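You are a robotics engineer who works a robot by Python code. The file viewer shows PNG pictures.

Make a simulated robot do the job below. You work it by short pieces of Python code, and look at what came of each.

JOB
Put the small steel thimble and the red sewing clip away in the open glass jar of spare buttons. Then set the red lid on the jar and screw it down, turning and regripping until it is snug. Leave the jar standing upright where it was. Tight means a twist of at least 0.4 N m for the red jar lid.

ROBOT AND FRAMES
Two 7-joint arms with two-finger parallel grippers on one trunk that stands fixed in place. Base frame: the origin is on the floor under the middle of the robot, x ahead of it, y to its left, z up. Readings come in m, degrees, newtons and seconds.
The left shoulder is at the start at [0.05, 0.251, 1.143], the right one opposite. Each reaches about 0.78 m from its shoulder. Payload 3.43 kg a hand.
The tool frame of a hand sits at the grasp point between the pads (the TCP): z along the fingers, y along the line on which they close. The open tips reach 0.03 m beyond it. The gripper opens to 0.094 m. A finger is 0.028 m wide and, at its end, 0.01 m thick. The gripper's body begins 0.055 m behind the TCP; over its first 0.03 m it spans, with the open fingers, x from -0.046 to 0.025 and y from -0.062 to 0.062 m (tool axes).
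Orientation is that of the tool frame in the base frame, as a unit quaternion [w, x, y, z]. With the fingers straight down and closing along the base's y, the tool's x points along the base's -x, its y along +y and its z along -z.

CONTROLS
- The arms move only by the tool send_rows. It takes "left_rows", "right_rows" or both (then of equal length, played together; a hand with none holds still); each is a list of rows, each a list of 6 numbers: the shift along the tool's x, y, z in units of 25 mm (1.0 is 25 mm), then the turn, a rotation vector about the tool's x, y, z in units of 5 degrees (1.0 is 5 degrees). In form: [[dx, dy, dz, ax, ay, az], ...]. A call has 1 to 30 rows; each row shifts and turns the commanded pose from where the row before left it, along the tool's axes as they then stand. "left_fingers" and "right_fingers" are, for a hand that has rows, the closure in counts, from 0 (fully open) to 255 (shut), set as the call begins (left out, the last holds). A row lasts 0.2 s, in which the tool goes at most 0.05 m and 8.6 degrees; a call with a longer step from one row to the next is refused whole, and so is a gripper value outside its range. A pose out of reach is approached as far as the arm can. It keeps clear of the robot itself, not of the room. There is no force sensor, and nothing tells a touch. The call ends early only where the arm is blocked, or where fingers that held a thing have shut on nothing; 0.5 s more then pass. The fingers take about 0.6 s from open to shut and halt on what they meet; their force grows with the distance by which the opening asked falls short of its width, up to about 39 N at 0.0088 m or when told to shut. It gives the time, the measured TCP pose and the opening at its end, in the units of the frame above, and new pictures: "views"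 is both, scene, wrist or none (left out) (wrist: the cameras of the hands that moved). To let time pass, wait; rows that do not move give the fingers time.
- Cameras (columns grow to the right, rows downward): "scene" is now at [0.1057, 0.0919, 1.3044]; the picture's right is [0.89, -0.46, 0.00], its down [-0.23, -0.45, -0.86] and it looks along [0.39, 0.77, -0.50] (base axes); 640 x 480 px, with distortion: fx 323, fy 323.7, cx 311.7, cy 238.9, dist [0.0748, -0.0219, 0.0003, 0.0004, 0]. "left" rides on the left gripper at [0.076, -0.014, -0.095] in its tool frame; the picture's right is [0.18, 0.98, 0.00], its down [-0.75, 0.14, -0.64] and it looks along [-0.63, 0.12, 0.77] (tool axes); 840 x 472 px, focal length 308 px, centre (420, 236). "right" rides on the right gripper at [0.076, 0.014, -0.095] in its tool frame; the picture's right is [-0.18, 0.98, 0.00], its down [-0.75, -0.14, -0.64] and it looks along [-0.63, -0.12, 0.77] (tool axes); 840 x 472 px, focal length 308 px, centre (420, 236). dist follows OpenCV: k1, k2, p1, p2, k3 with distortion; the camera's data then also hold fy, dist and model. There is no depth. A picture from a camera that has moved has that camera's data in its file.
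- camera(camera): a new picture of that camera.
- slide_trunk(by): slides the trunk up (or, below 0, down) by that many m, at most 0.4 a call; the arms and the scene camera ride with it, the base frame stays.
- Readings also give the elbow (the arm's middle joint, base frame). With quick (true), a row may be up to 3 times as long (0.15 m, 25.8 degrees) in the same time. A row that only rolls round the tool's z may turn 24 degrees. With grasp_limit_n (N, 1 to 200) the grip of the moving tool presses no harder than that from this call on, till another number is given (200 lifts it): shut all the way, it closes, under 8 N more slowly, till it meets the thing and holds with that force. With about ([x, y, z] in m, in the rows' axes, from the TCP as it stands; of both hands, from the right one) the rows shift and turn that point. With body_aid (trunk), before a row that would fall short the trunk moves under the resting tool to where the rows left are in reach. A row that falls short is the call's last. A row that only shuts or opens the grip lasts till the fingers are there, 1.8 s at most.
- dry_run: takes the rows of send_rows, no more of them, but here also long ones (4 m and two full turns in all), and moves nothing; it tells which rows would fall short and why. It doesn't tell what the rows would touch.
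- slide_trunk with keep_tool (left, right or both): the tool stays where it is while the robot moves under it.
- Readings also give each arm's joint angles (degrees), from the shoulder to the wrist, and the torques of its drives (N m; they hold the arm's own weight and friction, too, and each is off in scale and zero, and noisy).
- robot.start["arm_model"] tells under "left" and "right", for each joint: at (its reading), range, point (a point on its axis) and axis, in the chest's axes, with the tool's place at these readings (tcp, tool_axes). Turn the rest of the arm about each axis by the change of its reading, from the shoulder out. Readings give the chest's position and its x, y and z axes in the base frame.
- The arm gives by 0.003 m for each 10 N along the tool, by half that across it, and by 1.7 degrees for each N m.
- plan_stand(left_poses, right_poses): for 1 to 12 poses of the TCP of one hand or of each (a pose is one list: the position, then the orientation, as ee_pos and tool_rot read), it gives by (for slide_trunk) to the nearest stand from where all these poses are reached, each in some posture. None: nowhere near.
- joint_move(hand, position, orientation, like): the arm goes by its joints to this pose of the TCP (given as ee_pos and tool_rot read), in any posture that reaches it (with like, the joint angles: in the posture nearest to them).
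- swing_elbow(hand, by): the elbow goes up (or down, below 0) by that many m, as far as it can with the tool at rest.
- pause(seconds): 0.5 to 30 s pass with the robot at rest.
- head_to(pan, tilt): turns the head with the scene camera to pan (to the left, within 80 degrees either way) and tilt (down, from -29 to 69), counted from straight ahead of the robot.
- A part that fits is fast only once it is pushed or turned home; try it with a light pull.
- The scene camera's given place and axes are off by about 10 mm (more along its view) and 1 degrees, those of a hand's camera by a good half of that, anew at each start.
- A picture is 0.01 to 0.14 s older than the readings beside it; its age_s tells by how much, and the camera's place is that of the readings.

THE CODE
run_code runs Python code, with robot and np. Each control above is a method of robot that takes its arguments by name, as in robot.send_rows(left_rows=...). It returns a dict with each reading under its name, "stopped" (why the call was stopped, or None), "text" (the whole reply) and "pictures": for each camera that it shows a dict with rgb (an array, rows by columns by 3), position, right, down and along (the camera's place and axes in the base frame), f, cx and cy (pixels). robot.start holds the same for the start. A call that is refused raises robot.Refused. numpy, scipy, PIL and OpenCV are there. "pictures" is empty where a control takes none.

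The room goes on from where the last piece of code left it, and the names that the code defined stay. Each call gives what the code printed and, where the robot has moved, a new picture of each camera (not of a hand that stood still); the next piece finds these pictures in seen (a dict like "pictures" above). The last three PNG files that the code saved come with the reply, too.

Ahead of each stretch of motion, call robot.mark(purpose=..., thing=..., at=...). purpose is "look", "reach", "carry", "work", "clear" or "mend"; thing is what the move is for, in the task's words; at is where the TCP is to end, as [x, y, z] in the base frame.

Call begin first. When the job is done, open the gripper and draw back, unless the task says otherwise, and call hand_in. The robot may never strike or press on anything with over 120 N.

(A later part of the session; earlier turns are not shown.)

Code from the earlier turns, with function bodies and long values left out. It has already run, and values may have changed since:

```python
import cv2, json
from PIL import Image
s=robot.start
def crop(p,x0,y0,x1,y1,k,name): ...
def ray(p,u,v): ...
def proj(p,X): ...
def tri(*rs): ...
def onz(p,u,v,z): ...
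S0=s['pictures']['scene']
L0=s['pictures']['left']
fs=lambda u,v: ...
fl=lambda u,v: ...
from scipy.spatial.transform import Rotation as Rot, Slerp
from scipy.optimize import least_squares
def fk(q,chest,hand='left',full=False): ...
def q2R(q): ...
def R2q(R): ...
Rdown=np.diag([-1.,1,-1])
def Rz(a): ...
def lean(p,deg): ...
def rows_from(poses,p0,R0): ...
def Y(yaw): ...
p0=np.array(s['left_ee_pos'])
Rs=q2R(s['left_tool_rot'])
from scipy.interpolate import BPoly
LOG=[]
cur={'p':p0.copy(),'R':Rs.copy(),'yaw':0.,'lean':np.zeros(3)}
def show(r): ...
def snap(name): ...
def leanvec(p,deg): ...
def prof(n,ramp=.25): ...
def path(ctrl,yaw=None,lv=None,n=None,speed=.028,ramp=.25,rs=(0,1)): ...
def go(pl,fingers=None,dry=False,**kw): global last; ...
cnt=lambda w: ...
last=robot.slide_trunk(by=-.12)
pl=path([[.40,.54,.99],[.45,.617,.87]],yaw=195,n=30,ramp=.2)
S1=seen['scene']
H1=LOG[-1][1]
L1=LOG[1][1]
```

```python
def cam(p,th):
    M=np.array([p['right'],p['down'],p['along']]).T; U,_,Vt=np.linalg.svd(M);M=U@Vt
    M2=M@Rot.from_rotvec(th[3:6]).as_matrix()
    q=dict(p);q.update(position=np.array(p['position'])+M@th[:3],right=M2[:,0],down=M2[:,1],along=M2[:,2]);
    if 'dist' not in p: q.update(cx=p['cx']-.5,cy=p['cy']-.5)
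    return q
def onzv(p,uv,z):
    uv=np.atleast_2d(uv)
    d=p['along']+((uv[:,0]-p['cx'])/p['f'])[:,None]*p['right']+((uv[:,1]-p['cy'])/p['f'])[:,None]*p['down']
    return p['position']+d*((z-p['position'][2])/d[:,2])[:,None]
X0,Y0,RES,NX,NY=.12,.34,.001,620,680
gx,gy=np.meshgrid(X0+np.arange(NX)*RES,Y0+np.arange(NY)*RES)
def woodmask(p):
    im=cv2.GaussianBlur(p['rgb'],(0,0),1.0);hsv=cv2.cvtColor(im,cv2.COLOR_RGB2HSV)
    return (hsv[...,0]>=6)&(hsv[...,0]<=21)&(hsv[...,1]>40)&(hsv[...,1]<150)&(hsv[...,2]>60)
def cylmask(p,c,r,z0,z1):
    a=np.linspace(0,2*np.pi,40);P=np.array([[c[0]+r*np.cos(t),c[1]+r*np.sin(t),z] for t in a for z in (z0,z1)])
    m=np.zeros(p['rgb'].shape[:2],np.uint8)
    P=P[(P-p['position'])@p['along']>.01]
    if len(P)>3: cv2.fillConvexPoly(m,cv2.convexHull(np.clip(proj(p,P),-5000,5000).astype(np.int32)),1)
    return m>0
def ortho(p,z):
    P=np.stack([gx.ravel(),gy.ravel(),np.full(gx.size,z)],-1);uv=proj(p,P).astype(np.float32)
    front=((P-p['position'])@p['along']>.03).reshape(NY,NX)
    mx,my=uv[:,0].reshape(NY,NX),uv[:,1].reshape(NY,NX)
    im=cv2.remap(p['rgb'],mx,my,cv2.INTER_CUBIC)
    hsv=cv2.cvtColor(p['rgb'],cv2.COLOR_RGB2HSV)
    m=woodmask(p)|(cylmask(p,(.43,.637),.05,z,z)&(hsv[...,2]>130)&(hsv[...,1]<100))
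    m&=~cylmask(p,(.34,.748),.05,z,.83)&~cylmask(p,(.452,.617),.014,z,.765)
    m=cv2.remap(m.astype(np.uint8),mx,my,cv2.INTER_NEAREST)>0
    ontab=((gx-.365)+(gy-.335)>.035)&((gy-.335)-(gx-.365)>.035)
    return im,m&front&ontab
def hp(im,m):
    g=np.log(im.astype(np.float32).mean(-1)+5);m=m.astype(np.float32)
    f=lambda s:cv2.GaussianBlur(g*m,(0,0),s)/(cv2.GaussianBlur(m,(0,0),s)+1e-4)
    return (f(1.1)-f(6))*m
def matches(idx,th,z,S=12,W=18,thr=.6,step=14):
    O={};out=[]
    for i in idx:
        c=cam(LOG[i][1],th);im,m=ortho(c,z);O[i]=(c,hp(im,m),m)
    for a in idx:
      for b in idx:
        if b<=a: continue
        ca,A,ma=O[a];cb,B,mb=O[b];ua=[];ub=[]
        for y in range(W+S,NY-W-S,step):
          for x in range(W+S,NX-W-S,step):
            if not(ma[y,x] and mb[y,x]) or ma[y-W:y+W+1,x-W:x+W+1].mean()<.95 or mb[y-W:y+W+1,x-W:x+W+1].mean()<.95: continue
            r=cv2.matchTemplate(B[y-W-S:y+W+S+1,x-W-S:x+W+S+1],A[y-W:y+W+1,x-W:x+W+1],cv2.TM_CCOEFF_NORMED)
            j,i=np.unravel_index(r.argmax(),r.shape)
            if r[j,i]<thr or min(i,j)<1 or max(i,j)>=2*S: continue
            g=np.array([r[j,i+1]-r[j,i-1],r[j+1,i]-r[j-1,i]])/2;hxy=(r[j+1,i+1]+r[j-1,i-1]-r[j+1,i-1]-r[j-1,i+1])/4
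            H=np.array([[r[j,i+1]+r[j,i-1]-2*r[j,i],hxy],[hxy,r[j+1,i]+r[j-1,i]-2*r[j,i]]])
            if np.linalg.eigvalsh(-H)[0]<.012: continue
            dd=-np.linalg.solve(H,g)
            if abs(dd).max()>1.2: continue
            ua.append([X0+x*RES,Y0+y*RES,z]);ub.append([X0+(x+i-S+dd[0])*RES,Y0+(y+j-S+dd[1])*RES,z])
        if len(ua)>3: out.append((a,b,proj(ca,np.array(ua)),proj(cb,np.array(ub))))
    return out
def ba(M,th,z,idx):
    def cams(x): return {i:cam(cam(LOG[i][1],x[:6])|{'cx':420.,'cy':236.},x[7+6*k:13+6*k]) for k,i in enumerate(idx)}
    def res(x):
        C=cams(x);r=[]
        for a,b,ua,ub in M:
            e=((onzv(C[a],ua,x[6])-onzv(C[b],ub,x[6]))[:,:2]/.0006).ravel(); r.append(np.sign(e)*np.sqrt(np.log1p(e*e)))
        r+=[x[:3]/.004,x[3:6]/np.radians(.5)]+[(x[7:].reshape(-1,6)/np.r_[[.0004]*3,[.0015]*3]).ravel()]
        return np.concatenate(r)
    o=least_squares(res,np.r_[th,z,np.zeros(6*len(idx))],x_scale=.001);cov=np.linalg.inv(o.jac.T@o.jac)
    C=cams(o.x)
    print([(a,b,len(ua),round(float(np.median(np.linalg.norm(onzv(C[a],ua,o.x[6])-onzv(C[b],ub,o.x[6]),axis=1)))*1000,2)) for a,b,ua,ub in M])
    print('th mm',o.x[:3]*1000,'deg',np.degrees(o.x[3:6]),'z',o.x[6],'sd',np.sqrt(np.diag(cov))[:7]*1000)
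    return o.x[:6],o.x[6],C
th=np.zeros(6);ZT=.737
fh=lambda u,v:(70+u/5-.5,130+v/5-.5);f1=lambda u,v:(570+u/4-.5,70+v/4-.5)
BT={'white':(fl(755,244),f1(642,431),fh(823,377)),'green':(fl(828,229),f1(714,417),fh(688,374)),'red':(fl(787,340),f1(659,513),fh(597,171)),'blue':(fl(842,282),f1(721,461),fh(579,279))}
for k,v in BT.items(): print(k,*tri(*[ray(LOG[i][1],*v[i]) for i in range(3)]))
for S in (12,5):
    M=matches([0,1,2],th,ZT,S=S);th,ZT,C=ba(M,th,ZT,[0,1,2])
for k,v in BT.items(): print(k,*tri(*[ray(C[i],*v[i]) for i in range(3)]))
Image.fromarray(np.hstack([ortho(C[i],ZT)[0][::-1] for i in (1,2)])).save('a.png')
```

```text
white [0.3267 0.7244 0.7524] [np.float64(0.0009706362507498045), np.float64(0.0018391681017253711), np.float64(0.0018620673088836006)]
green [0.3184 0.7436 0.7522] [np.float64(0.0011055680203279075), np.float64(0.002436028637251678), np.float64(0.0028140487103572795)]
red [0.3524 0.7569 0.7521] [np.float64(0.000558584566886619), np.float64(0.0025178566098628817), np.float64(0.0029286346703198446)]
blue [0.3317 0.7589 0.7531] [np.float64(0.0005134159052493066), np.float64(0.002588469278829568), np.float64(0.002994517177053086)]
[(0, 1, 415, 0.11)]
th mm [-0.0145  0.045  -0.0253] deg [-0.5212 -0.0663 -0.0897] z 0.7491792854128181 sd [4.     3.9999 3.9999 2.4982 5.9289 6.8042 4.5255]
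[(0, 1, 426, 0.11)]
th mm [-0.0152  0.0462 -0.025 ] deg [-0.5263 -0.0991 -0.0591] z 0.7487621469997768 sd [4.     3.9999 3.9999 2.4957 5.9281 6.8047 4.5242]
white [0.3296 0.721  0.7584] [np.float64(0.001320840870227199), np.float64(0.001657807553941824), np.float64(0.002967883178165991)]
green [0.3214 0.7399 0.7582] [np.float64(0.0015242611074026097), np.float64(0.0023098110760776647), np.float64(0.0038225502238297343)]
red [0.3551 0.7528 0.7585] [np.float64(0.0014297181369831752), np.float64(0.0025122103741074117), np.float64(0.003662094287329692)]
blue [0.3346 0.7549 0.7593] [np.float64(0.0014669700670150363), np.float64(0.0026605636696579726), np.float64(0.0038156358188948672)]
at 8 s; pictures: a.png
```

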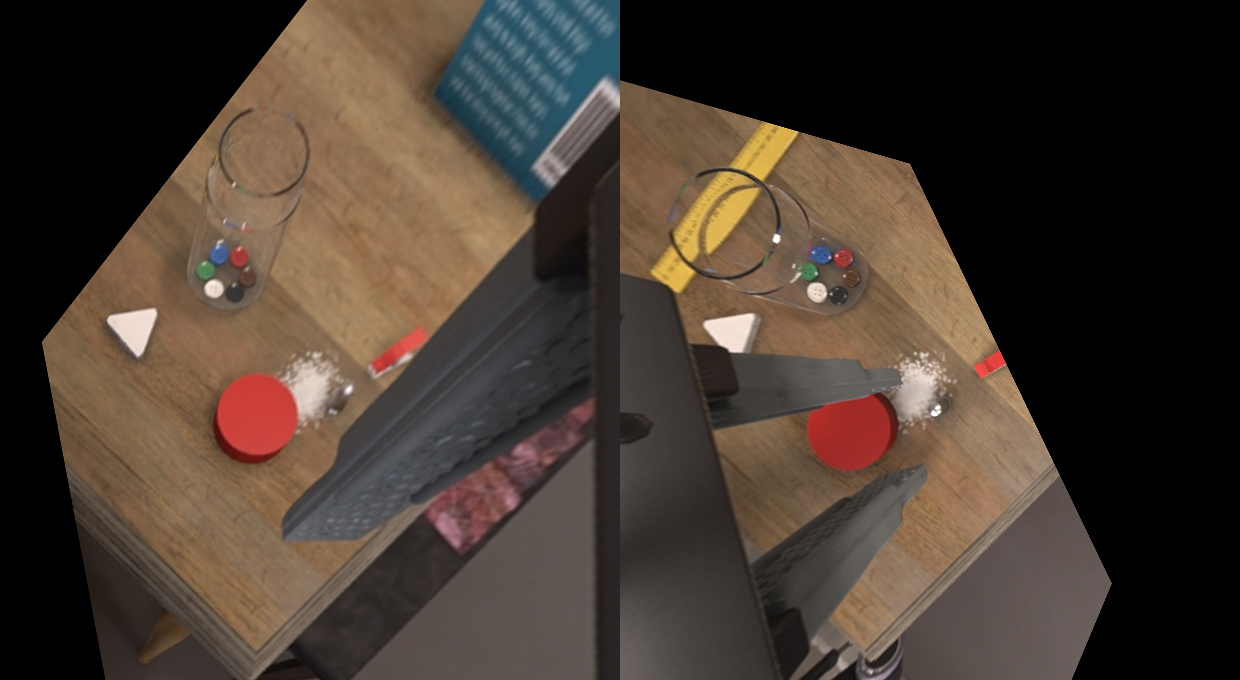

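```python
for S in (22,8,4):
    M=matches([0,1,2],th,ZT,S=S,thr=.55);th,ZT,C=ba(M,th,ZT,[0,1,2])
for k,v in BT.items(): print(k,*tri(*[ray(C[i],*v[i]) for i in range(3)]))
Image.fromarray(np.hstack([ortho(C[i],ZT)[0][::-1] for i in (1,2)])).save('a.png')
```

```text
[(0, 1, 410, 0.1), (0, 2, 86, 0.25), (1, 2, 67, 0.24)]
th mm [ 0.2227 -4.0241 -3.4937] deg [-0.5658  0.1855 -0.1063] z 0.7496114207729111 sd [1.7035 2.7291 3.1493 1.4089 5.0838 5.9662 4.1227]
[(0, 1, 416, 0.12), (0, 2, 88, 0.21), (1, 2, 73, 0.21)]
th mm [ 0.0566 -4.5748 -3.9495] deg [-0.6175  0.1855 -0.0745] z 0.7493237557591834 sd [1.7022 2.7287 3.1489 1.3902 5.0804 5.9627 4.1202]
[(0, 1, 420, 0.12), (0, 2, 88, 0.18), (1, 2, 77, 0.2)]
th mm [-0.1269 -4.3703 -3.793 ] deg [-0.589   0.2162 -0.0939] z 0.7492983474582326 sd [1.6999 2.7259 3.1477 1.3407 5.0791 5.9642 4.1198]
white [0.325  0.7274 0.752 ] [np.float64(0.00030939281522023764), np.float64(0.0008821252848620952), np.float64(0.0009414284666070677)]
green [0.3166 0.7469 0.7516] [np.float64(0.0003713355920402406), np.float64(0.00027008749460613146), np.float64(0.00014013140953026145)]
red [0.351  0.7609 0.7513] [np.float64(0.00028956709315891614), np.float64(0.000293677990288557), np.float64(0.000133622472290625)]
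blue [0.33   0.7627 0.7523] [np.float64(0.0003976935339836327), np.float64(0.0003892068533116964), np.float64(0.00017578098118707587)]
at 8 s; pictures: a.png
```

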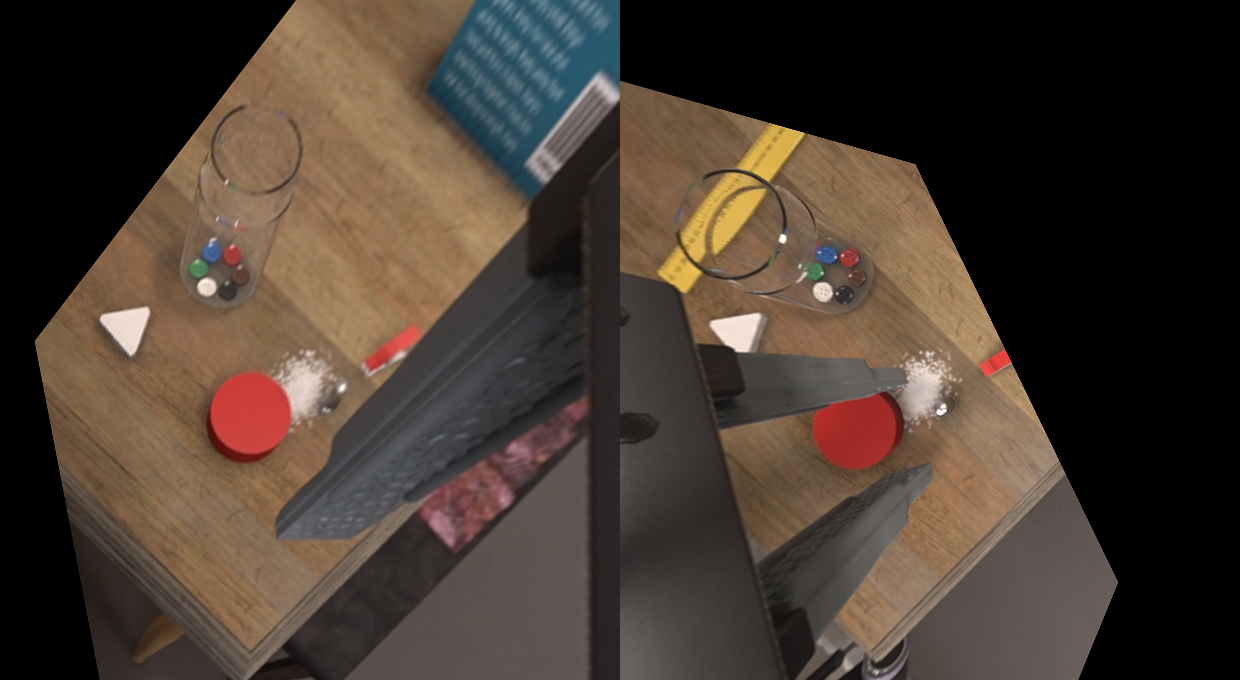

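```python
from PIL import ImageDraw
def ov(c,box,k,lines,name=None):
    x0,y0,x1,y1=box
    im=Image.fromarray(c['rgb']).crop(box).resize(((x1-x0)*k,(y1-y0)*k),Image.BICUBIC);d=ImageDraw.Draw(im)
    for P,col in lines:
        uv=(proj(c,np.array(P))+.5-[x0,y0])*k
        if len(uv)==1: d.ellipse([uv[0,0]-3,uv[0,1]-3,uv[0,0]+3,uv[0,1]+3],outline=col)
        else: d.line([tuple(a) for a in uv],fill=col,width=1)
    if name: im.save(name)
    return np.array(im)
def fing(p,R,w):
    L=[]
    for sg in(-1,1):
        a=sg*w/2;b=sg*(w/2+.01)
        for P in ([[.014,a,-.03],[.014,a,.03],[-.014,a,.03],[-.014,a,-.03]],[[.014,a,.03],[.014,b,.03],[.014,b,.0]]):
            L.append((np.array(P)@R.T+p,'lime'))
    return L
A=[ov(cam(LOG[1][1],th),b,6,fing(LOG[1][2],LOG[1][3],.0939)) for b in((240,145,340,245),(485,180,585,280))]
B=[ov(cam(LOG[2][1],th),b,6,fing(LOG[2][2],LOG[2][3],.0465)) for b in((300,150,400,250),(440,170,540,270))]
Image.fromarray(np.vstack([np.hstack(A),np.hstack(B)])).save('a.png')
```

```text
at 8 s; pictures: a.png
```

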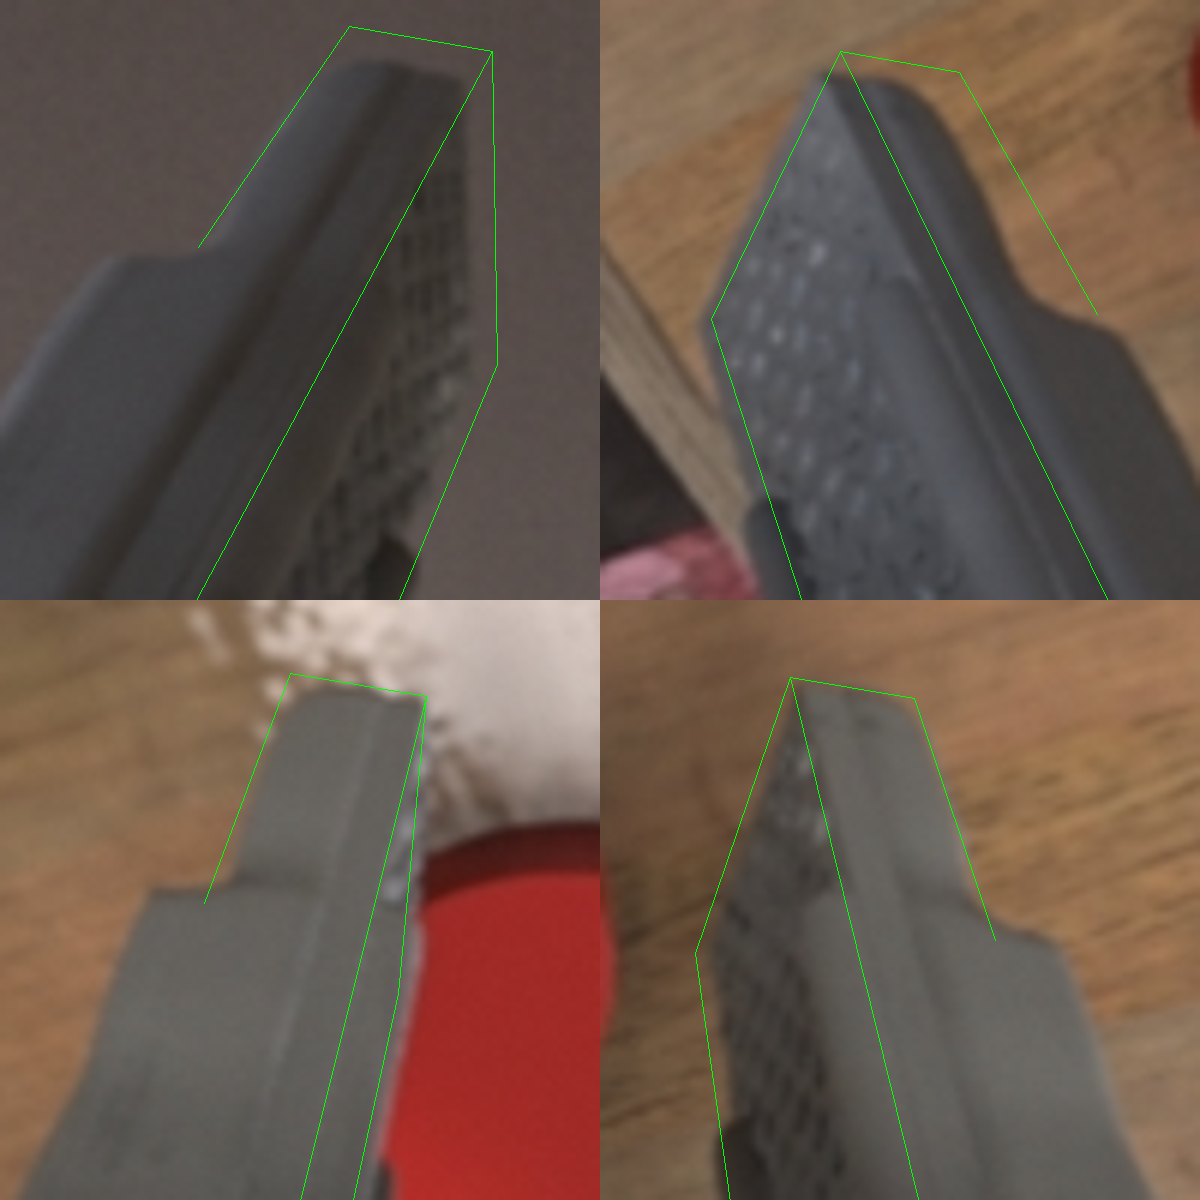

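```python
r=robot.camera(camera='left');print(r['text']);print(r.keys());print({a:b for a,b in r['pictures']['left'].items() if a!='rgb'})
for n,p,P,R in LOG: print(n,R.T@(p['position']-P),R.T@p['right'],R.T@p['down'],R.T@p['along'])
print(fk(last['left_joint angles'],np.array(last['chest position'])))
print(last['text'])
```

```text
taken
dict_keys(['stopped', 'text', 'taken', 'pictures'])
{'position': array([0.522 , 0.6501, 0.9635]), 'right': array([ 0.4334, -0.9012, -0.0005]), 'down': array([-0.6883, -0.3314,  0.6454]), 'along': array([-0.5817, -0.2794, -0.7638]), 'f': 307.9, 'cx': 420.0, 'cy': 236.0, 'age_s': 0.096}
start [ 0.0767 -0.0138 -0.0952] [0.1834 0.983  0.0002] [-0.7535  0.1407 -0.6423] [-0.6313  0.1176  0.7666]
low [ 0.0751 -0.0153 -0.0949] [0.1852 0.9827 0.0014] [-0.7528  0.1429 -0.6426] [-0.6317  0.118   0.7662]
hov1 [ 0.0768 -0.0129 -0.0941] [0.1824 0.9832 0.0018] [-0.7525  0.1408 -0.6435] [-0.6328  0.1161  0.7654]
(array([0.4513, 0.6179, 0.8686]), array([[ 0.9654,  0.2608, -0.0033],
       [ 0.2608, -0.9654, -0.001 ],
       [-0.0034,  0.0001, -1.    ]]))
clock: 8.4
left_ee_pos: [0.4511, 0.6173, 0.8696]
left_tool_rot: [0.001, 0.991, 0.132, -0.001]
left_opening: 0.0465
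left_joint angles: [-50.1, 129.1, 6.5, 51.0, -37.5, 73.1, -11.8]
left_joint torques: [11.05, 8.09, 3.34, -3.53, -0.05, 0.15, -0.16]
left_elbow: [0.2089, 0.4794, 1.1302]
right_ee_pos: [0.3413, 0.0123, 0.9911]
right_tool_rot: [0.0, 0.0, 1.0, 0.0]
right_opening: 0.094
right_joint angles: [121.5, 8.3, -92.9, 95.4, -58.8, 89.0, -94.0]
right_joint torques: [10.06, 1.18, 6.15, -2.95, -0.01, 0.06, -0.18]
right_elbow: [0.3034, -0.2738, 1.1773]
left joints allow a turn about the tool's z of: [160.0, -200.0]
trunk travel left (down, up): [-0.238, 0.193]
chest position: [-0.0002, -0.0001, 1.0218]
chest axes: [[1.0, 0.0, 0.0], [0.0, 1.0, 0.0], [0.0, 0.0, 1.0]]
head pan, tilt: [62.8, 30.3]
at 8 s; pictures: none, as the robot has not moved
```

```python
Mt=np.array([[.184,.983,0],[-.7535,.141,-.642],[-.631,.118,.7667]]).T;U,_,Vt=np.linalg.svd(Mt);Mt=U@Vt
ct=np.array([.076,-.014,-.095])
CT={'position':ct,'right':Mt[:,0],'down':Mt[:,1],'along':Mt[:,2],'f':307.9,'cx':420.,'cy':236.}
def tcp_of(p):
    M=np.array([p['right'],p['down'],p['along']]).T;U,_,Vt=np.linalg.svd(M@Mt.T);R=U@Vt;return p['position']-R@ct,R
for n,p,P,R in LOG: a,b=tcp_of(p);print(n,a,P,np.degrees(Rot.from_matrix(b@Rdown.T).as_euler('ZYX')))
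c=cam(CT,th)
FO=[(-1,.0939,317.0,157.7),(-1,.0465,370.7,166.7),(1,.0939,520.8,192),(1,.0465,473.8,184.7)]
for k in (0,2):
    rs=[]
    for sg,w,u,v in FO[k:k+2]:
        o,d=ray(c,u-.5,v-.5);rs.append((o-[0,sg*w/2,0],d))
    print(tri(*rs))
print(tri(*[(ray(c,u-.5,v-.5)[0]-[0,w/2,0],ray(c,u-.5,v-.5)[1]) for w,u,v in((.0939,501.2,234.7),(.0465,458.7,228.3))]))
A=[ov(c|{'rgb':LOG[1][1]['rgb']},b,6,fing(np.zeros(3),np.eye(3),.0939)) for b in((240,145,340,245),(485,180,585,280))]
B=[ov(c|{'rgb':LOG[2][1]['rgb']},b,6,fing(np.zeros(3),np.eye(3),.0465)) for b in((300,150,400,250),(440,170,540,270))]
Image.fromarray(np.vstack([np.hstack(A),np.hstack(B)])).save('a.png')
```

```text
start [0.2875 0.3239 1.1173] [0.2882 0.3238 1.1171] [ 0.0846 -0.017  -0.0064]
low [0.288  0.3228 0.9985] [0.287  0.3241 0.9986] [ 0.0771 -0.1724 -0.0712]
hov1 [0.4519 0.6167 0.8688] [0.4511 0.6173 0.8696] [-164.9137   -0.2516    0.0207]
(array([ 0.0121, -0.0011,  0.031 ]), [np.float64(1.394692435775959e-05), np.float64(1.394692435778702e-05)])
(array([0.0113, 0.0013, 0.0323]), [np.float64(0.00014633336725141643), np.float64(0.0001463333672514142)])
(array([-0.0155,  0.0012,  0.0314]), [np.float64(1.2767826150526279e-05), np.float64(1.2767826150536777e-05)])
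at 8 s; pictures: a.png
```

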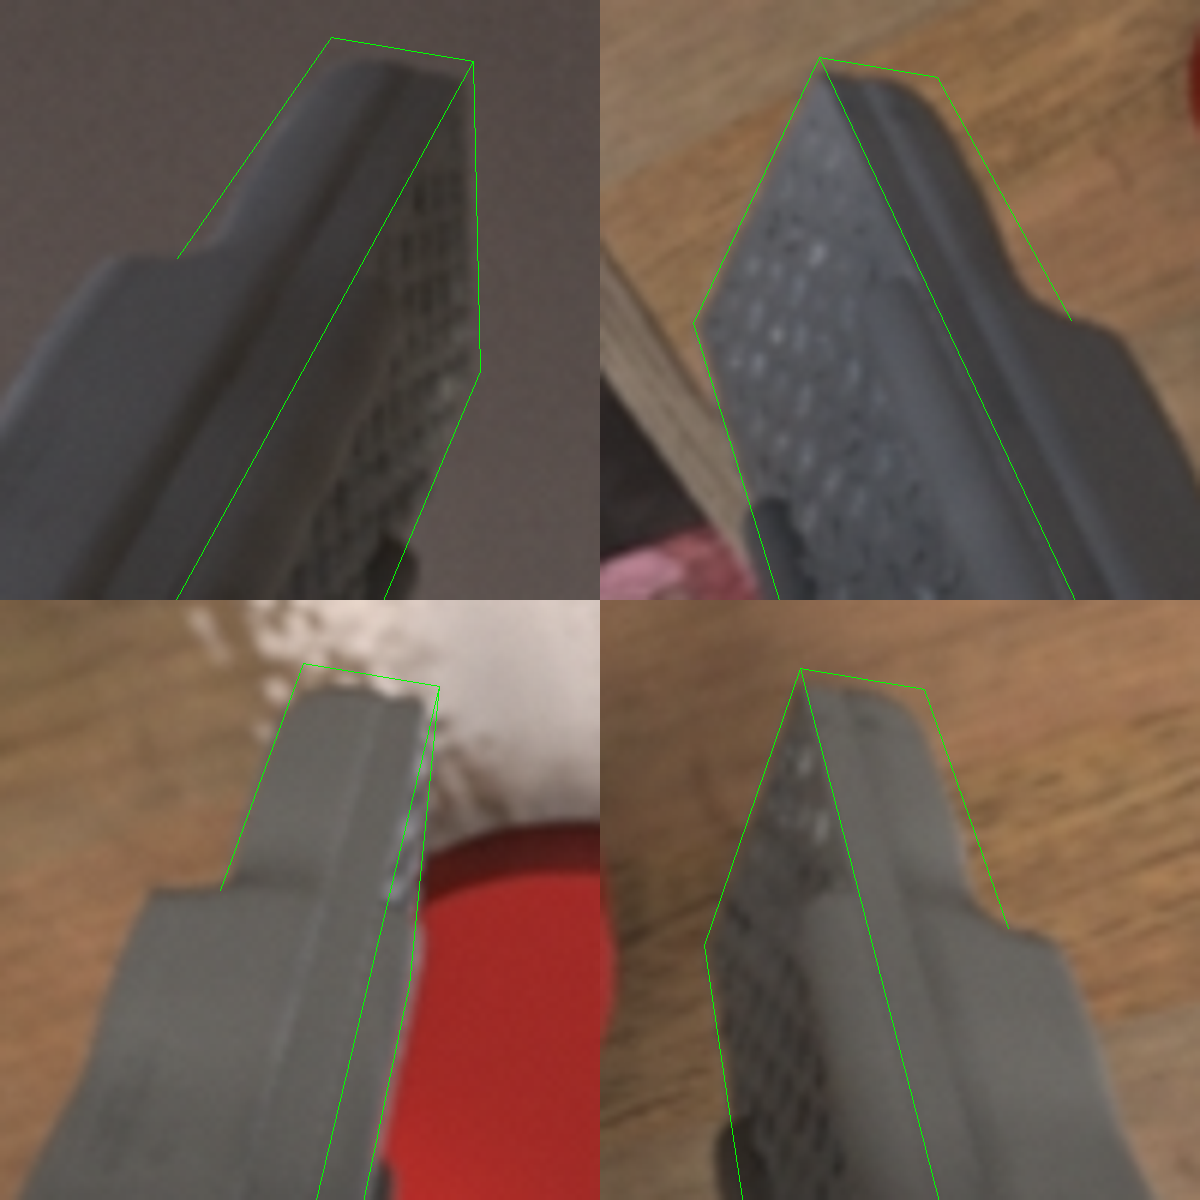

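```python
def circ(c,r,z,n=90): a=np.linspace(0,2*np.pi,n);return np.stack([c[0]+r*np.cos(a),c[1]+r*np.sin(a),np.full(n,z)],-1)
def fitc(obs,x0,fixz=False):
    def res(x): return np.concatenate([np.linalg.norm(onzv(c,np.array(uv),x0[3] if fixz else x[3])[:,:2]-x[:2],axis=1)-x[2] for c,uv in obs])
    o=least_squares(res,x0,loss='soft_l1',f_scale=.0005,x_scale=.001);return o.x,round(float(np.std(o.fun))*1000,2)
rimH=[fh(*a) for a in[(58,480),(90,415),(160,382),(240,376),(350,393),(478,442),(600,512),(680,595),(713,680),(690,745),(620,778),(520,789),(380,760),(210,680),(120,605),(75,540)]]
rim1=[f1(*a) for a in[(706,668),(725,622),(825,549),(900,520),(970,512),(1017,550),(995,603),(872,684),(790,708),(730,700)]]
rim0=[fl(*a) for a in[(800,465),(825,395),(900,328),(1010,292),(1070,310),(1083,355),(1045,422),(960,490),(870,515),(820,502)]]
RIM=fitc([(C[2],rimH),(C[1],rim1),(C[0],rim0)],[.338,.745,.034,.825]);print('rim',RIM)
def redmask(p,lo=110):
    im=p['rgb'].astype(float);return (im[...,0]>lo)&(im[...,0]>2.1*im[...,1])&(im[...,0]>2.1*im[...,2])
def contour(m,seed):
    n,lab=cv2.connectedComponents(m.astype(np.uint8));mm=(lab==lab[seed[1],seed[0]]).astype(np.uint8)
    up=cv2.resize(cv2.GaussianBlur(mm.astype(np.float32),(0,0),.7),None,fx=4,fy=4,interpolation=cv2.INTER_LINEAR)>.5
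    c=max(cv2.findContours(up.astype(np.uint8),cv2.RETR_EXTERNAL,cv2.CHAIN_APPROX_NONE)[0],key=len)[::4,0];return (c+.5)/4-.5
c2=contour(redmask(H1,125),(405,230));c2=c2[c2[:,0]>373]
LID=fitc([(C[0],contour(redmask(L0,140),(582,148))),(C[1],contour(redmask(L1,140),(619,188))),(C[2],c2)],[.364,.595,.037,.765]);print('lid',LID)
fa=lambda u,v:(320+u/6-.5,v/6-.5)
TH=fitc([(C[2],[fa(*a) for a in[(512,800),(530,752),(585,728),(640,750),(660,800)]])],[.45,.617,.009,ZT+.001],True);print('thimble',TH)
for z in(.766,.77,.774):print(z,onz(C[2],*fa(590,865),z),onz(C[2],*fa(650,865),z))
print('clip',[onz(C[2],*fa(*a),ZT+.004) for a in[(372,367),(510,360),(500,250),(482,0)]])
rim=RIM[0];lid=LID[0]
Ls=[(circ(rim,rim[2],rim[3]),'lime'),(circ(lid,lid[2],lid[3]),'lime'),(circ(lid,lid[2],ZT),'cyan'),(circ(rim,.038,ZT),'cyan'),(circ(rim,.038,rim[3]-.016),'cyan')]
ov(C[2],(60,110,460,310),3,Ls,'a.png');ov(C[1],(570,140,840,290),4,Ls,'b.png')
```

```text
rim (array([0.3379, 0.7437, 0.0345, 0.8266]), 0.41)
lid (array([0.3641, 0.595 , 0.0387, 0.7617]), 0.54)
thimble (array([0.4475, 0.6153, 0.0088, 0.7503]), 0.03)
0.766 [0.4469 0.6145 0.766 ] [0.4499 0.6084 0.766 ]
0.77 [0.4486 0.6153 0.77  ] [0.4514 0.6093 0.77  ]
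0.774 [0.4502 0.6161 0.774 ] [0.453  0.6102 0.774 ]
clip [array([0.4798, 0.6547, 0.7533]), array([0.4864, 0.6425, 0.7533]), array([0.4946, 0.6472, 0.7533]), array([0.5116, 0.6565, 0.7533])]
at 8 s; pictures: a.png, b.png
```

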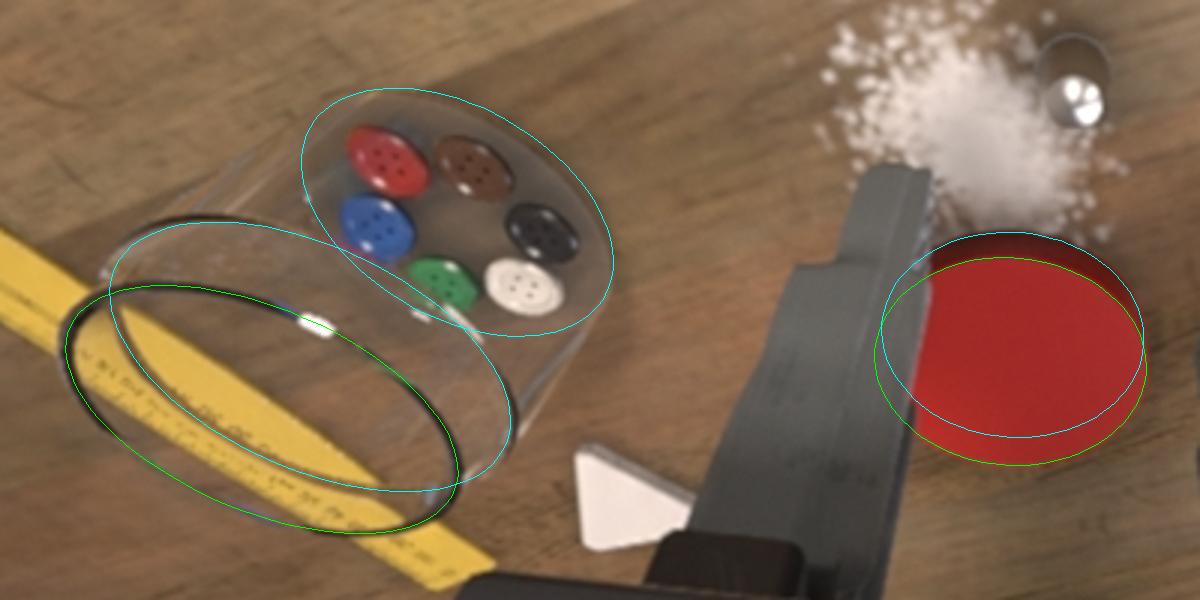

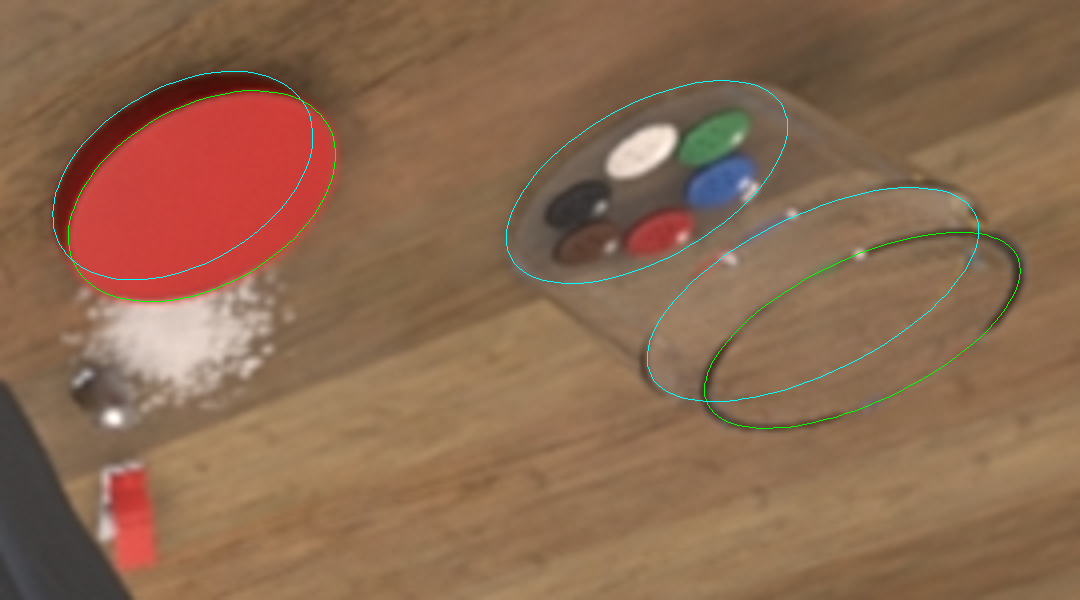

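```python
def meas():
    pic=LOG[-1][1];a,b=tcp_of(pic)
    f,g=fk(last['left_joint angles'],np.array(last['chest position']))
    R=Rot.from_matrix([b,q2R(last['left_tool_rot']),g]).mean().as_matrix()
    return (a+np.array(last['left_ee_pos'])+f)/3,R
def sync(g=.7):
    p,R=meas();e=Rot.from_matrix(R@cur['R'].T).as_rotvec()
    print('meas',p,'off mm',(p-cur['p'])*1000,'deg',np.degrees(e))
    cur['p']=cur['p']+g*(p-cur['p']);cur['R']=Rot.from_rotvec(g*e).as_matrix()@cur['R']
sync()
ZT=.750
T=np.array([.4475,.6153,.784])
robot.mark(purpose='reach',thing='small steel thimble',at=T.tolist())
go(path([T+[0,0,.04],T],yaw=200,n=9,ramp=.35))
pic=snap('th');sync(0)
crop(pic,320,110,520,280,5,'a.png')
```

```text
meas [0.4514 0.6173 0.869 ] off mm [ 1.4193  0.2723 -0.9821] deg [-0.0898  0.1744  0.1251]
{'stopped': None, 'clock': 10.5, 'left_ee_pos': [0.4485, 0.6143, 0.7844], 'left_tool_rot': [0.0, 0.985, 0.174, -0.001], 'left_opening': 0.0465, 'left_joint angles': [-60.9, 127.7, 8.4, 53.2, -35.2, 62.1, -7.1], 'left_joint torques': [11.48, 6.25, 3.02, -3.93, -0.03, 0.02, -0.16], 'left_elbow': [0.2233, 0.4816, 1.0943], "left joints allow a turn about the tool's z of": [170.0, -200.0], 'chest position': [-0.0002, -0.0001, 1.0218]}
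err mm [ 1.  -1.   0.4] deg [-0.0199  0.1128  0.0359]
meas [0.4478 0.6146 0.7839] off mm [ 0.2722 -0.745  -0.0694] deg [-0.0029  0.1019 -0.0118]
at 11 s; pictures: scene, left, a.png
```

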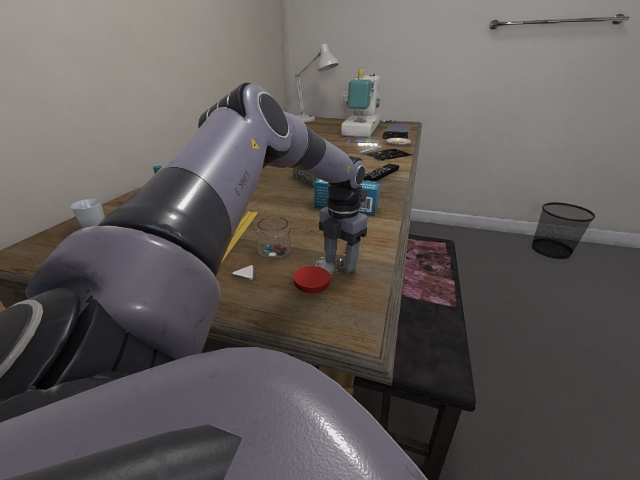

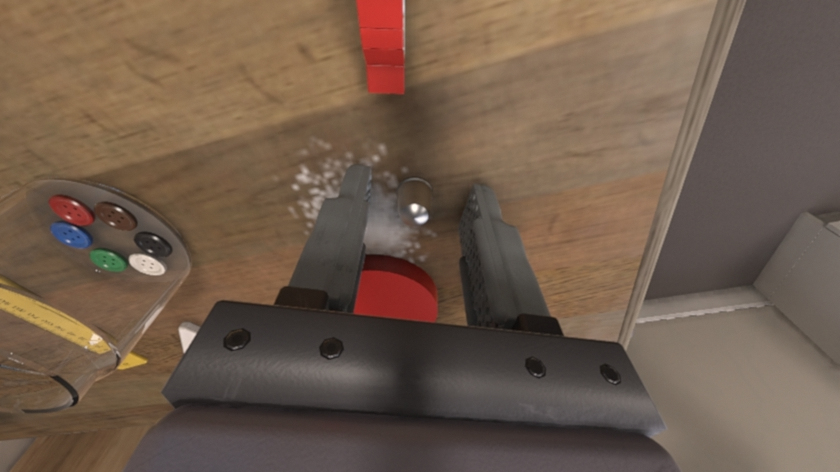

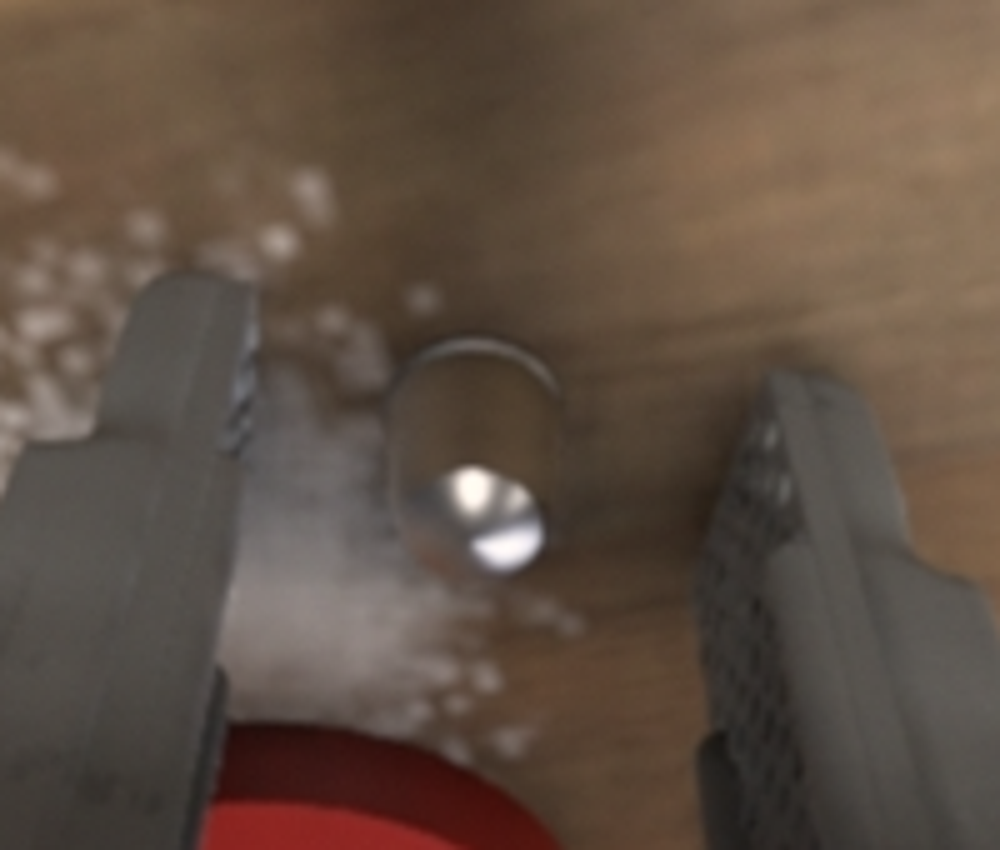

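```python
def grip(c,**kw):
    global last
    last=robot.send_rows(left_rows=[[0]*6],left_fingers=int(c),**kw);show(last)
grip(255,grasp_limit_n=14)
J=np.array([.3379,.7437])
if .010<last['left_opening']<.021:
    pl=path([[T[0],T[1],.89],[T[0]-.02,T[1]+.02,.895],[*J,.888]],yaw=209,n=15,ramp=.3)
    print(np.array([p for p,R in pl[0]]))
    t=robot.dry_run(left_rows=rows_from(pl[0],cur['p'],cur['R']))['text'];print(t)
    if 'every row' in t:
        robot.mark(purpose='carry',thing='small steel thimble',at=[*J,.80])
        go(pl);pic=snap('jar1');sync(0);crop(pic,300,70,540,290,4,'a.png')
c=cam(CT,th)
for u,v in [(300+150/6,150+290/6),(290,284),(280,288),(440+455/6,170+345/6),(547,314),(556,318)]:
    o,d=ray(c,u-.5,v-.5);X=o+d*(.012-o[0])/d[0];print(X,abs(X[1])-.0465/2)
```

```text
{'stopped': None, 'clock': 13.4, 'left_ee_pos': [0.4487, 0.6142, 0.7845], 'left_tool_rot': [0.0, 0.985, 0.174, -0.001], 'left_opening': 0.0166, 'left_joint angles': [-60.9, 127.7, 8.4, 53.2, -35.2, 62.1, -7.1], 'left_joint torques': [11.51, 6.06, 2.88, -3.83, -0.06, 0.07, -0.19], 'left_elbow': [0.2233, 0.4816, 1.0943], "left joints allow a turn about the tool's z of": [170.0, -200.0], 'chest position': [-0.0002, -0.0001, 1.0218]}
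[[0.4475 0.6153 0.7866]
 [0.4474 0.6154 0.7943]
 [0.4471 0.6157 0.8071]
 [0.446  0.6169 0.8249]
 [0.4427 0.6205 0.8474]
 [0.4353 0.6287 0.8675]
 [0.423  0.6426 0.8808]
 [0.4086 0.6594 0.8871]
 [0.3937 0.6769 0.8895]
 [0.3789 0.6945 0.8901]
 [0.3641 0.7122 0.8897]
 [0.3526 0.726  0.8891]
 [0.3444 0.7358 0.8885]
 [0.3395 0.7417 0.8881]
 [0.3379 0.7437 0.888 ]]
every row is in reach
{'stopped': 'stopped in row 12 (left hand): the held thing left the tool; the commanded pose is now the measured one', 'clock': 16.2, 'left_ee_pos': [0.3591, 0.718, 0.889], 'left_tool_rot': [0.0, 0.971, 0.24, 0.002], 'left_opening': 0.0, 'left_joint angles': [-40.8, 118.5, -2.5, 41.6, -40.2, 79.2, -15.3], 'left_joint torques': [7.88, 11.37, 3.44, -4.06, 0.04, 0.09, -0.14], 'left_elbow': [0.1552, 0.5136, 1.1149], "left joints allow a turn about the tool's z of": [160.0, -200.0], 'chest position': [-0.0002, -0.0001, 1.0218]}
err mm [ 21.2 -25.7   1. ] deg [ 0.0574 -0.2218 -1.2332]
meas [0.3587 0.7178 0.8886] off mm [ 20.8271 -25.9007   0.6169] deg [ 0.0556 -0.315  -1.2087]
[ 0.012  -0.0379  0.0017] 0.014654194203030761
[ 0.012  -0.0377 -0.04  ] 0.014454477860139085
[ 0.012  -0.0398 -0.0417] 0.016501401908589577
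[0.012  0.0378 0.0018] 0.014523542864915036
[ 0.012   0.0372 -0.0399] 0.013974313847523796
[ 0.012   0.0398 -0.041 ] 0.0165030985424063
at 16 s; pictures: scene, left, a.png
```

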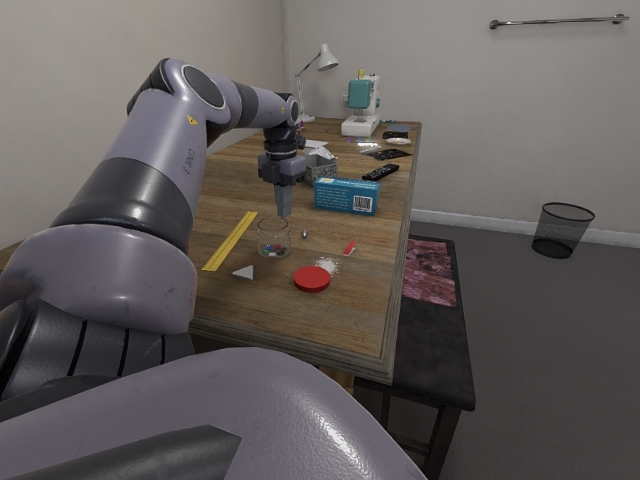

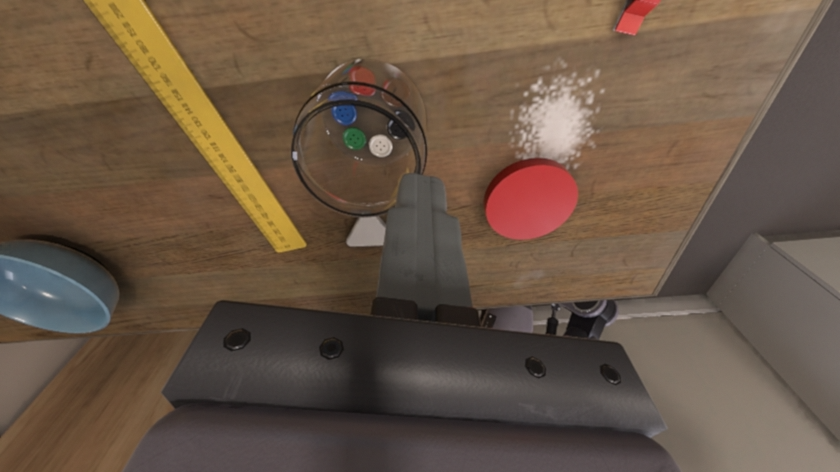

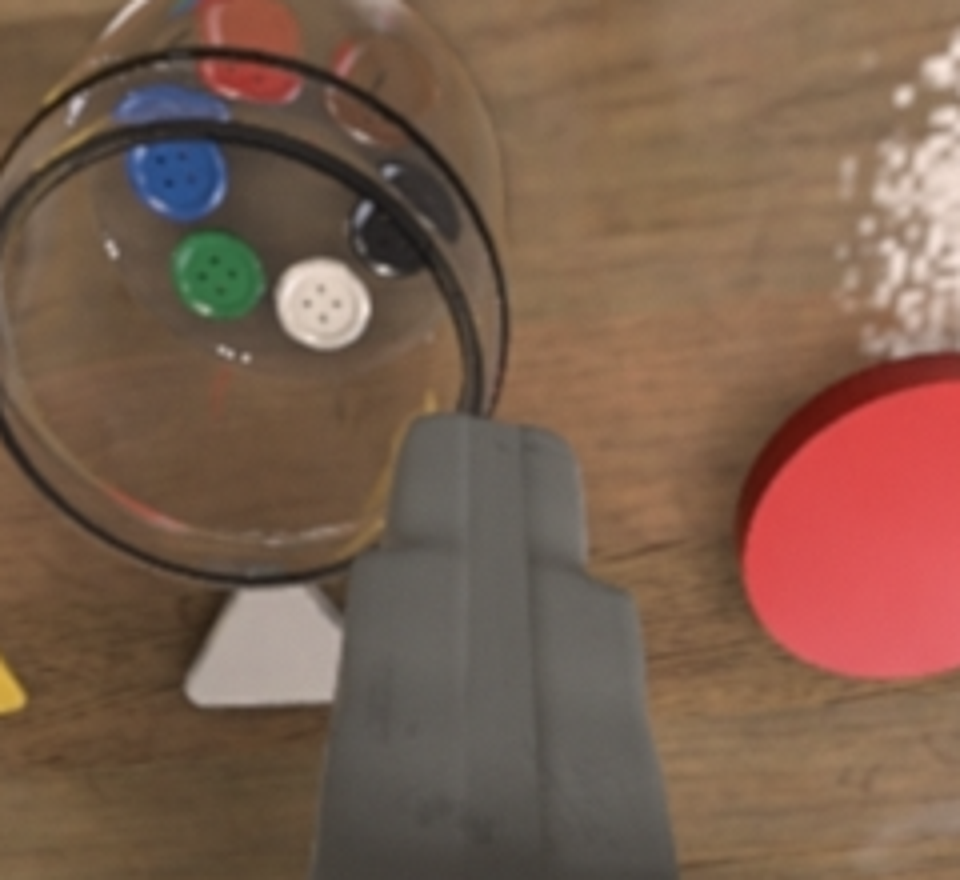

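```python
import time
sync(1);cur['yaw']=207.8
a=seen['scene'];time.sleep(2)
b=robot.camera(camera='scene')['pictures']['scene']
Image.fromarray(np.hstack([ov(p,(280,210,330,260),12,[]) for p in(a,b)])).save('a.png')
Image.fromarray(b['rgb']).save('b.png')
print(onz(b,305,233,.758),'lid',onz(b,311.3,276.5,.762))
M=matches([0,1,2,3,4],th,ZT,S=5,thr=.55);th,ZT_,C=ba(M,th,ZT,[0,1,2,3,4])
```

```text
meas [0.3587 0.7178 0.8886] off mm [ 20.8271 -25.9007   0.6169] deg [ 0.0556 -0.315  -1.2087]
[0.4369 0.7761 0.758 ] lid [0.3615 0.5916 0.762 ]
[(0, 1, 413, 0.11), (0, 2, 88, 0.2), (0, 3, 42, 0.31), (0, 4, 159, 0.13), (1, 2, 75, 0.23), (1, 3, 34, 0.36), (1, 4, 102, 0.14), (2, 3, 64, 0.13), (2, 4, 101, 0.11), (3, 4, 53, 0.16)]
th mm [ 1.6302 -4.8599 -4.4779] deg [-0.5841 -0.0228  0.192 ] z 0.7493807089851156 sd [0.8948 2.6356 3.0727 0.8166 2.6216 3.0424 4.0173]
at 16 s; pictures: a.png, b.png
```

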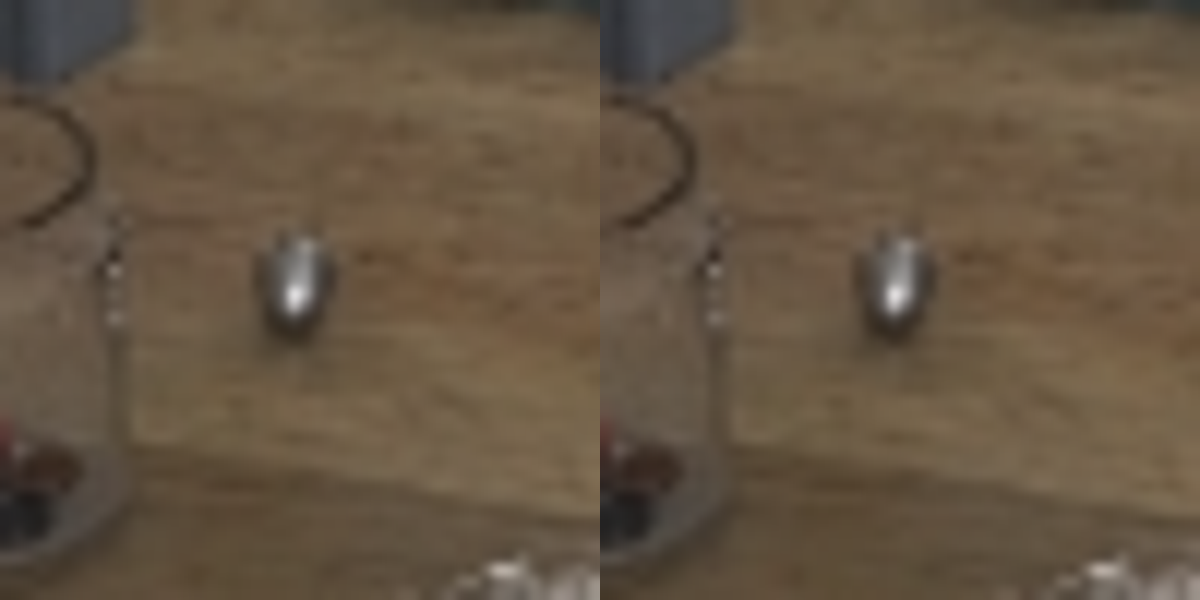

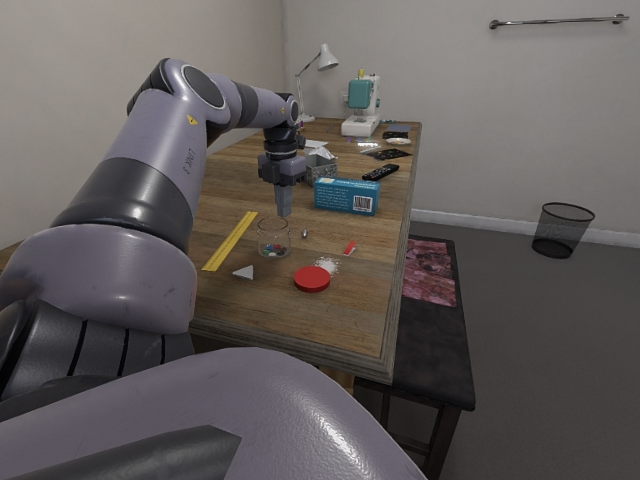

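```python
def lv_az(phi,t): return np.radians(t)*np.array([np.sin(np.radians(phi)),-np.cos(np.radians(phi)),0])
pl=path([[.44,.735,.875]],yaw=270,lv=lv_az(92,28),n=12,ramp=.25)
print(pl[0][-1][1]);go(pl,dry=True)
robot.mark(purpose='mend',thing='small steel thimble',at=[.44,.77,.785])
go(pl,fingers=cnt(.044));pic=snap('th2');sync()
```

```text
[[ 0.0041  0.9999 -0.0164]
 [ 0.8831  0.0041  0.4692]
 [ 0.4692 -0.0164 -0.8829]]
12 every row is in reach
{'stopped': None, 'clock': 19.0, 'left_ee_pos': [0.4391, 0.736, 0.8759], 'left_tool_rot': [-0.177, 0.686, 0.686, 0.163], 'left_opening': 0.0435, 'left_joint angles': [-56.3, 135.8, -13.3, 44.2, -38.1, 54.9, 61.8], 'left_joint torques': [12.1, 7.36, 0.89, -4.92, -0.48, -0.18, -0.24], 'left_elbow': [0.235, 0.4641, 1.1243], "left joints allow a turn about the tool's z of": [240.0, -120.0], 'chest position': [-0.0003, -0.0001, 1.0218]}
err mm [-0.9  1.   0.9] deg [-0.1471  0.1622  0.0417]
meas [0.4391 0.7355 0.8753] off mm [-0.9347  0.4512  0.3164] deg [-0.0631  0.1834  0.0482]
at 19 s; pictures: scene, left
```

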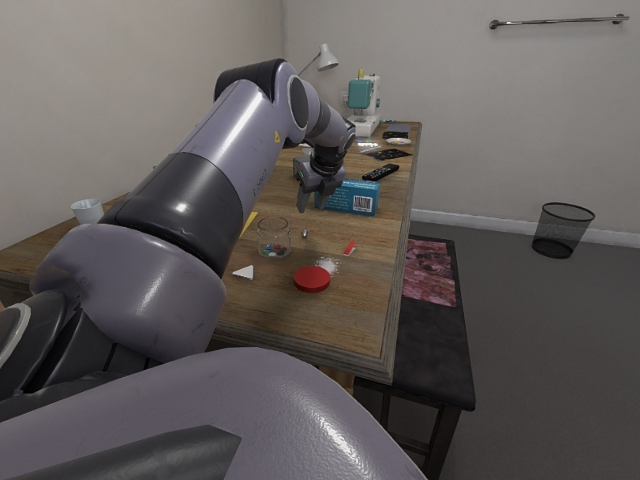

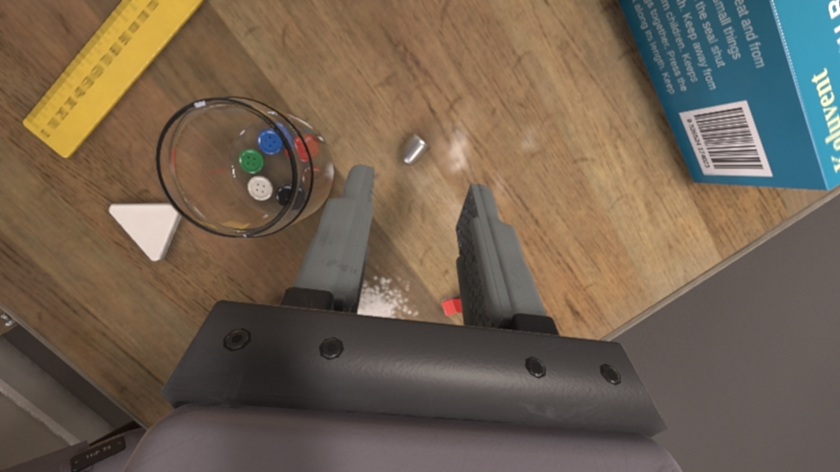

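```python
idx=list(range(6));M=matches(idx,th,ZT,S=5,thr=.55);th,ZT_,C=ba(M,th,ZT,idx)
crop(pic,390,125,440,175,16,'a.png');crop(pic,145,85,345,250,5,'b.png')
S2=seen['scene'];crop(S2,250,110,380,270,6,'c.png')
```

```text
[(0, 1, 415, 0.11), (0, 2, 91, 0.19), (0, 3, 43, 0.28), (0, 4, 156, 0.14), (0, 5, 137, 0.2), (1, 2, 79, 0.22), (1, 3, 35, 0.37), (1, 4, 103, 0.14), (1, 5, 133, 0.19), (2, 3, 64, 0.15), (2, 4, 101, 0.1), (2, 5, 31, 0.12), (3, 4, 53, 0.14), (3, 5, 13, 0.29), (4, 5, 30, 0.16)]
th mm [ 1.8231 -2.0348 -8.3424] deg [-0.5893 -0.089   0.2637] z 0.7542341959926987 sd [0.5976 0.9018 1.2291 0.7078 1.4709 1.9107 1.6357]
at 19 s; pictures: a.png, b.png, c.png
```

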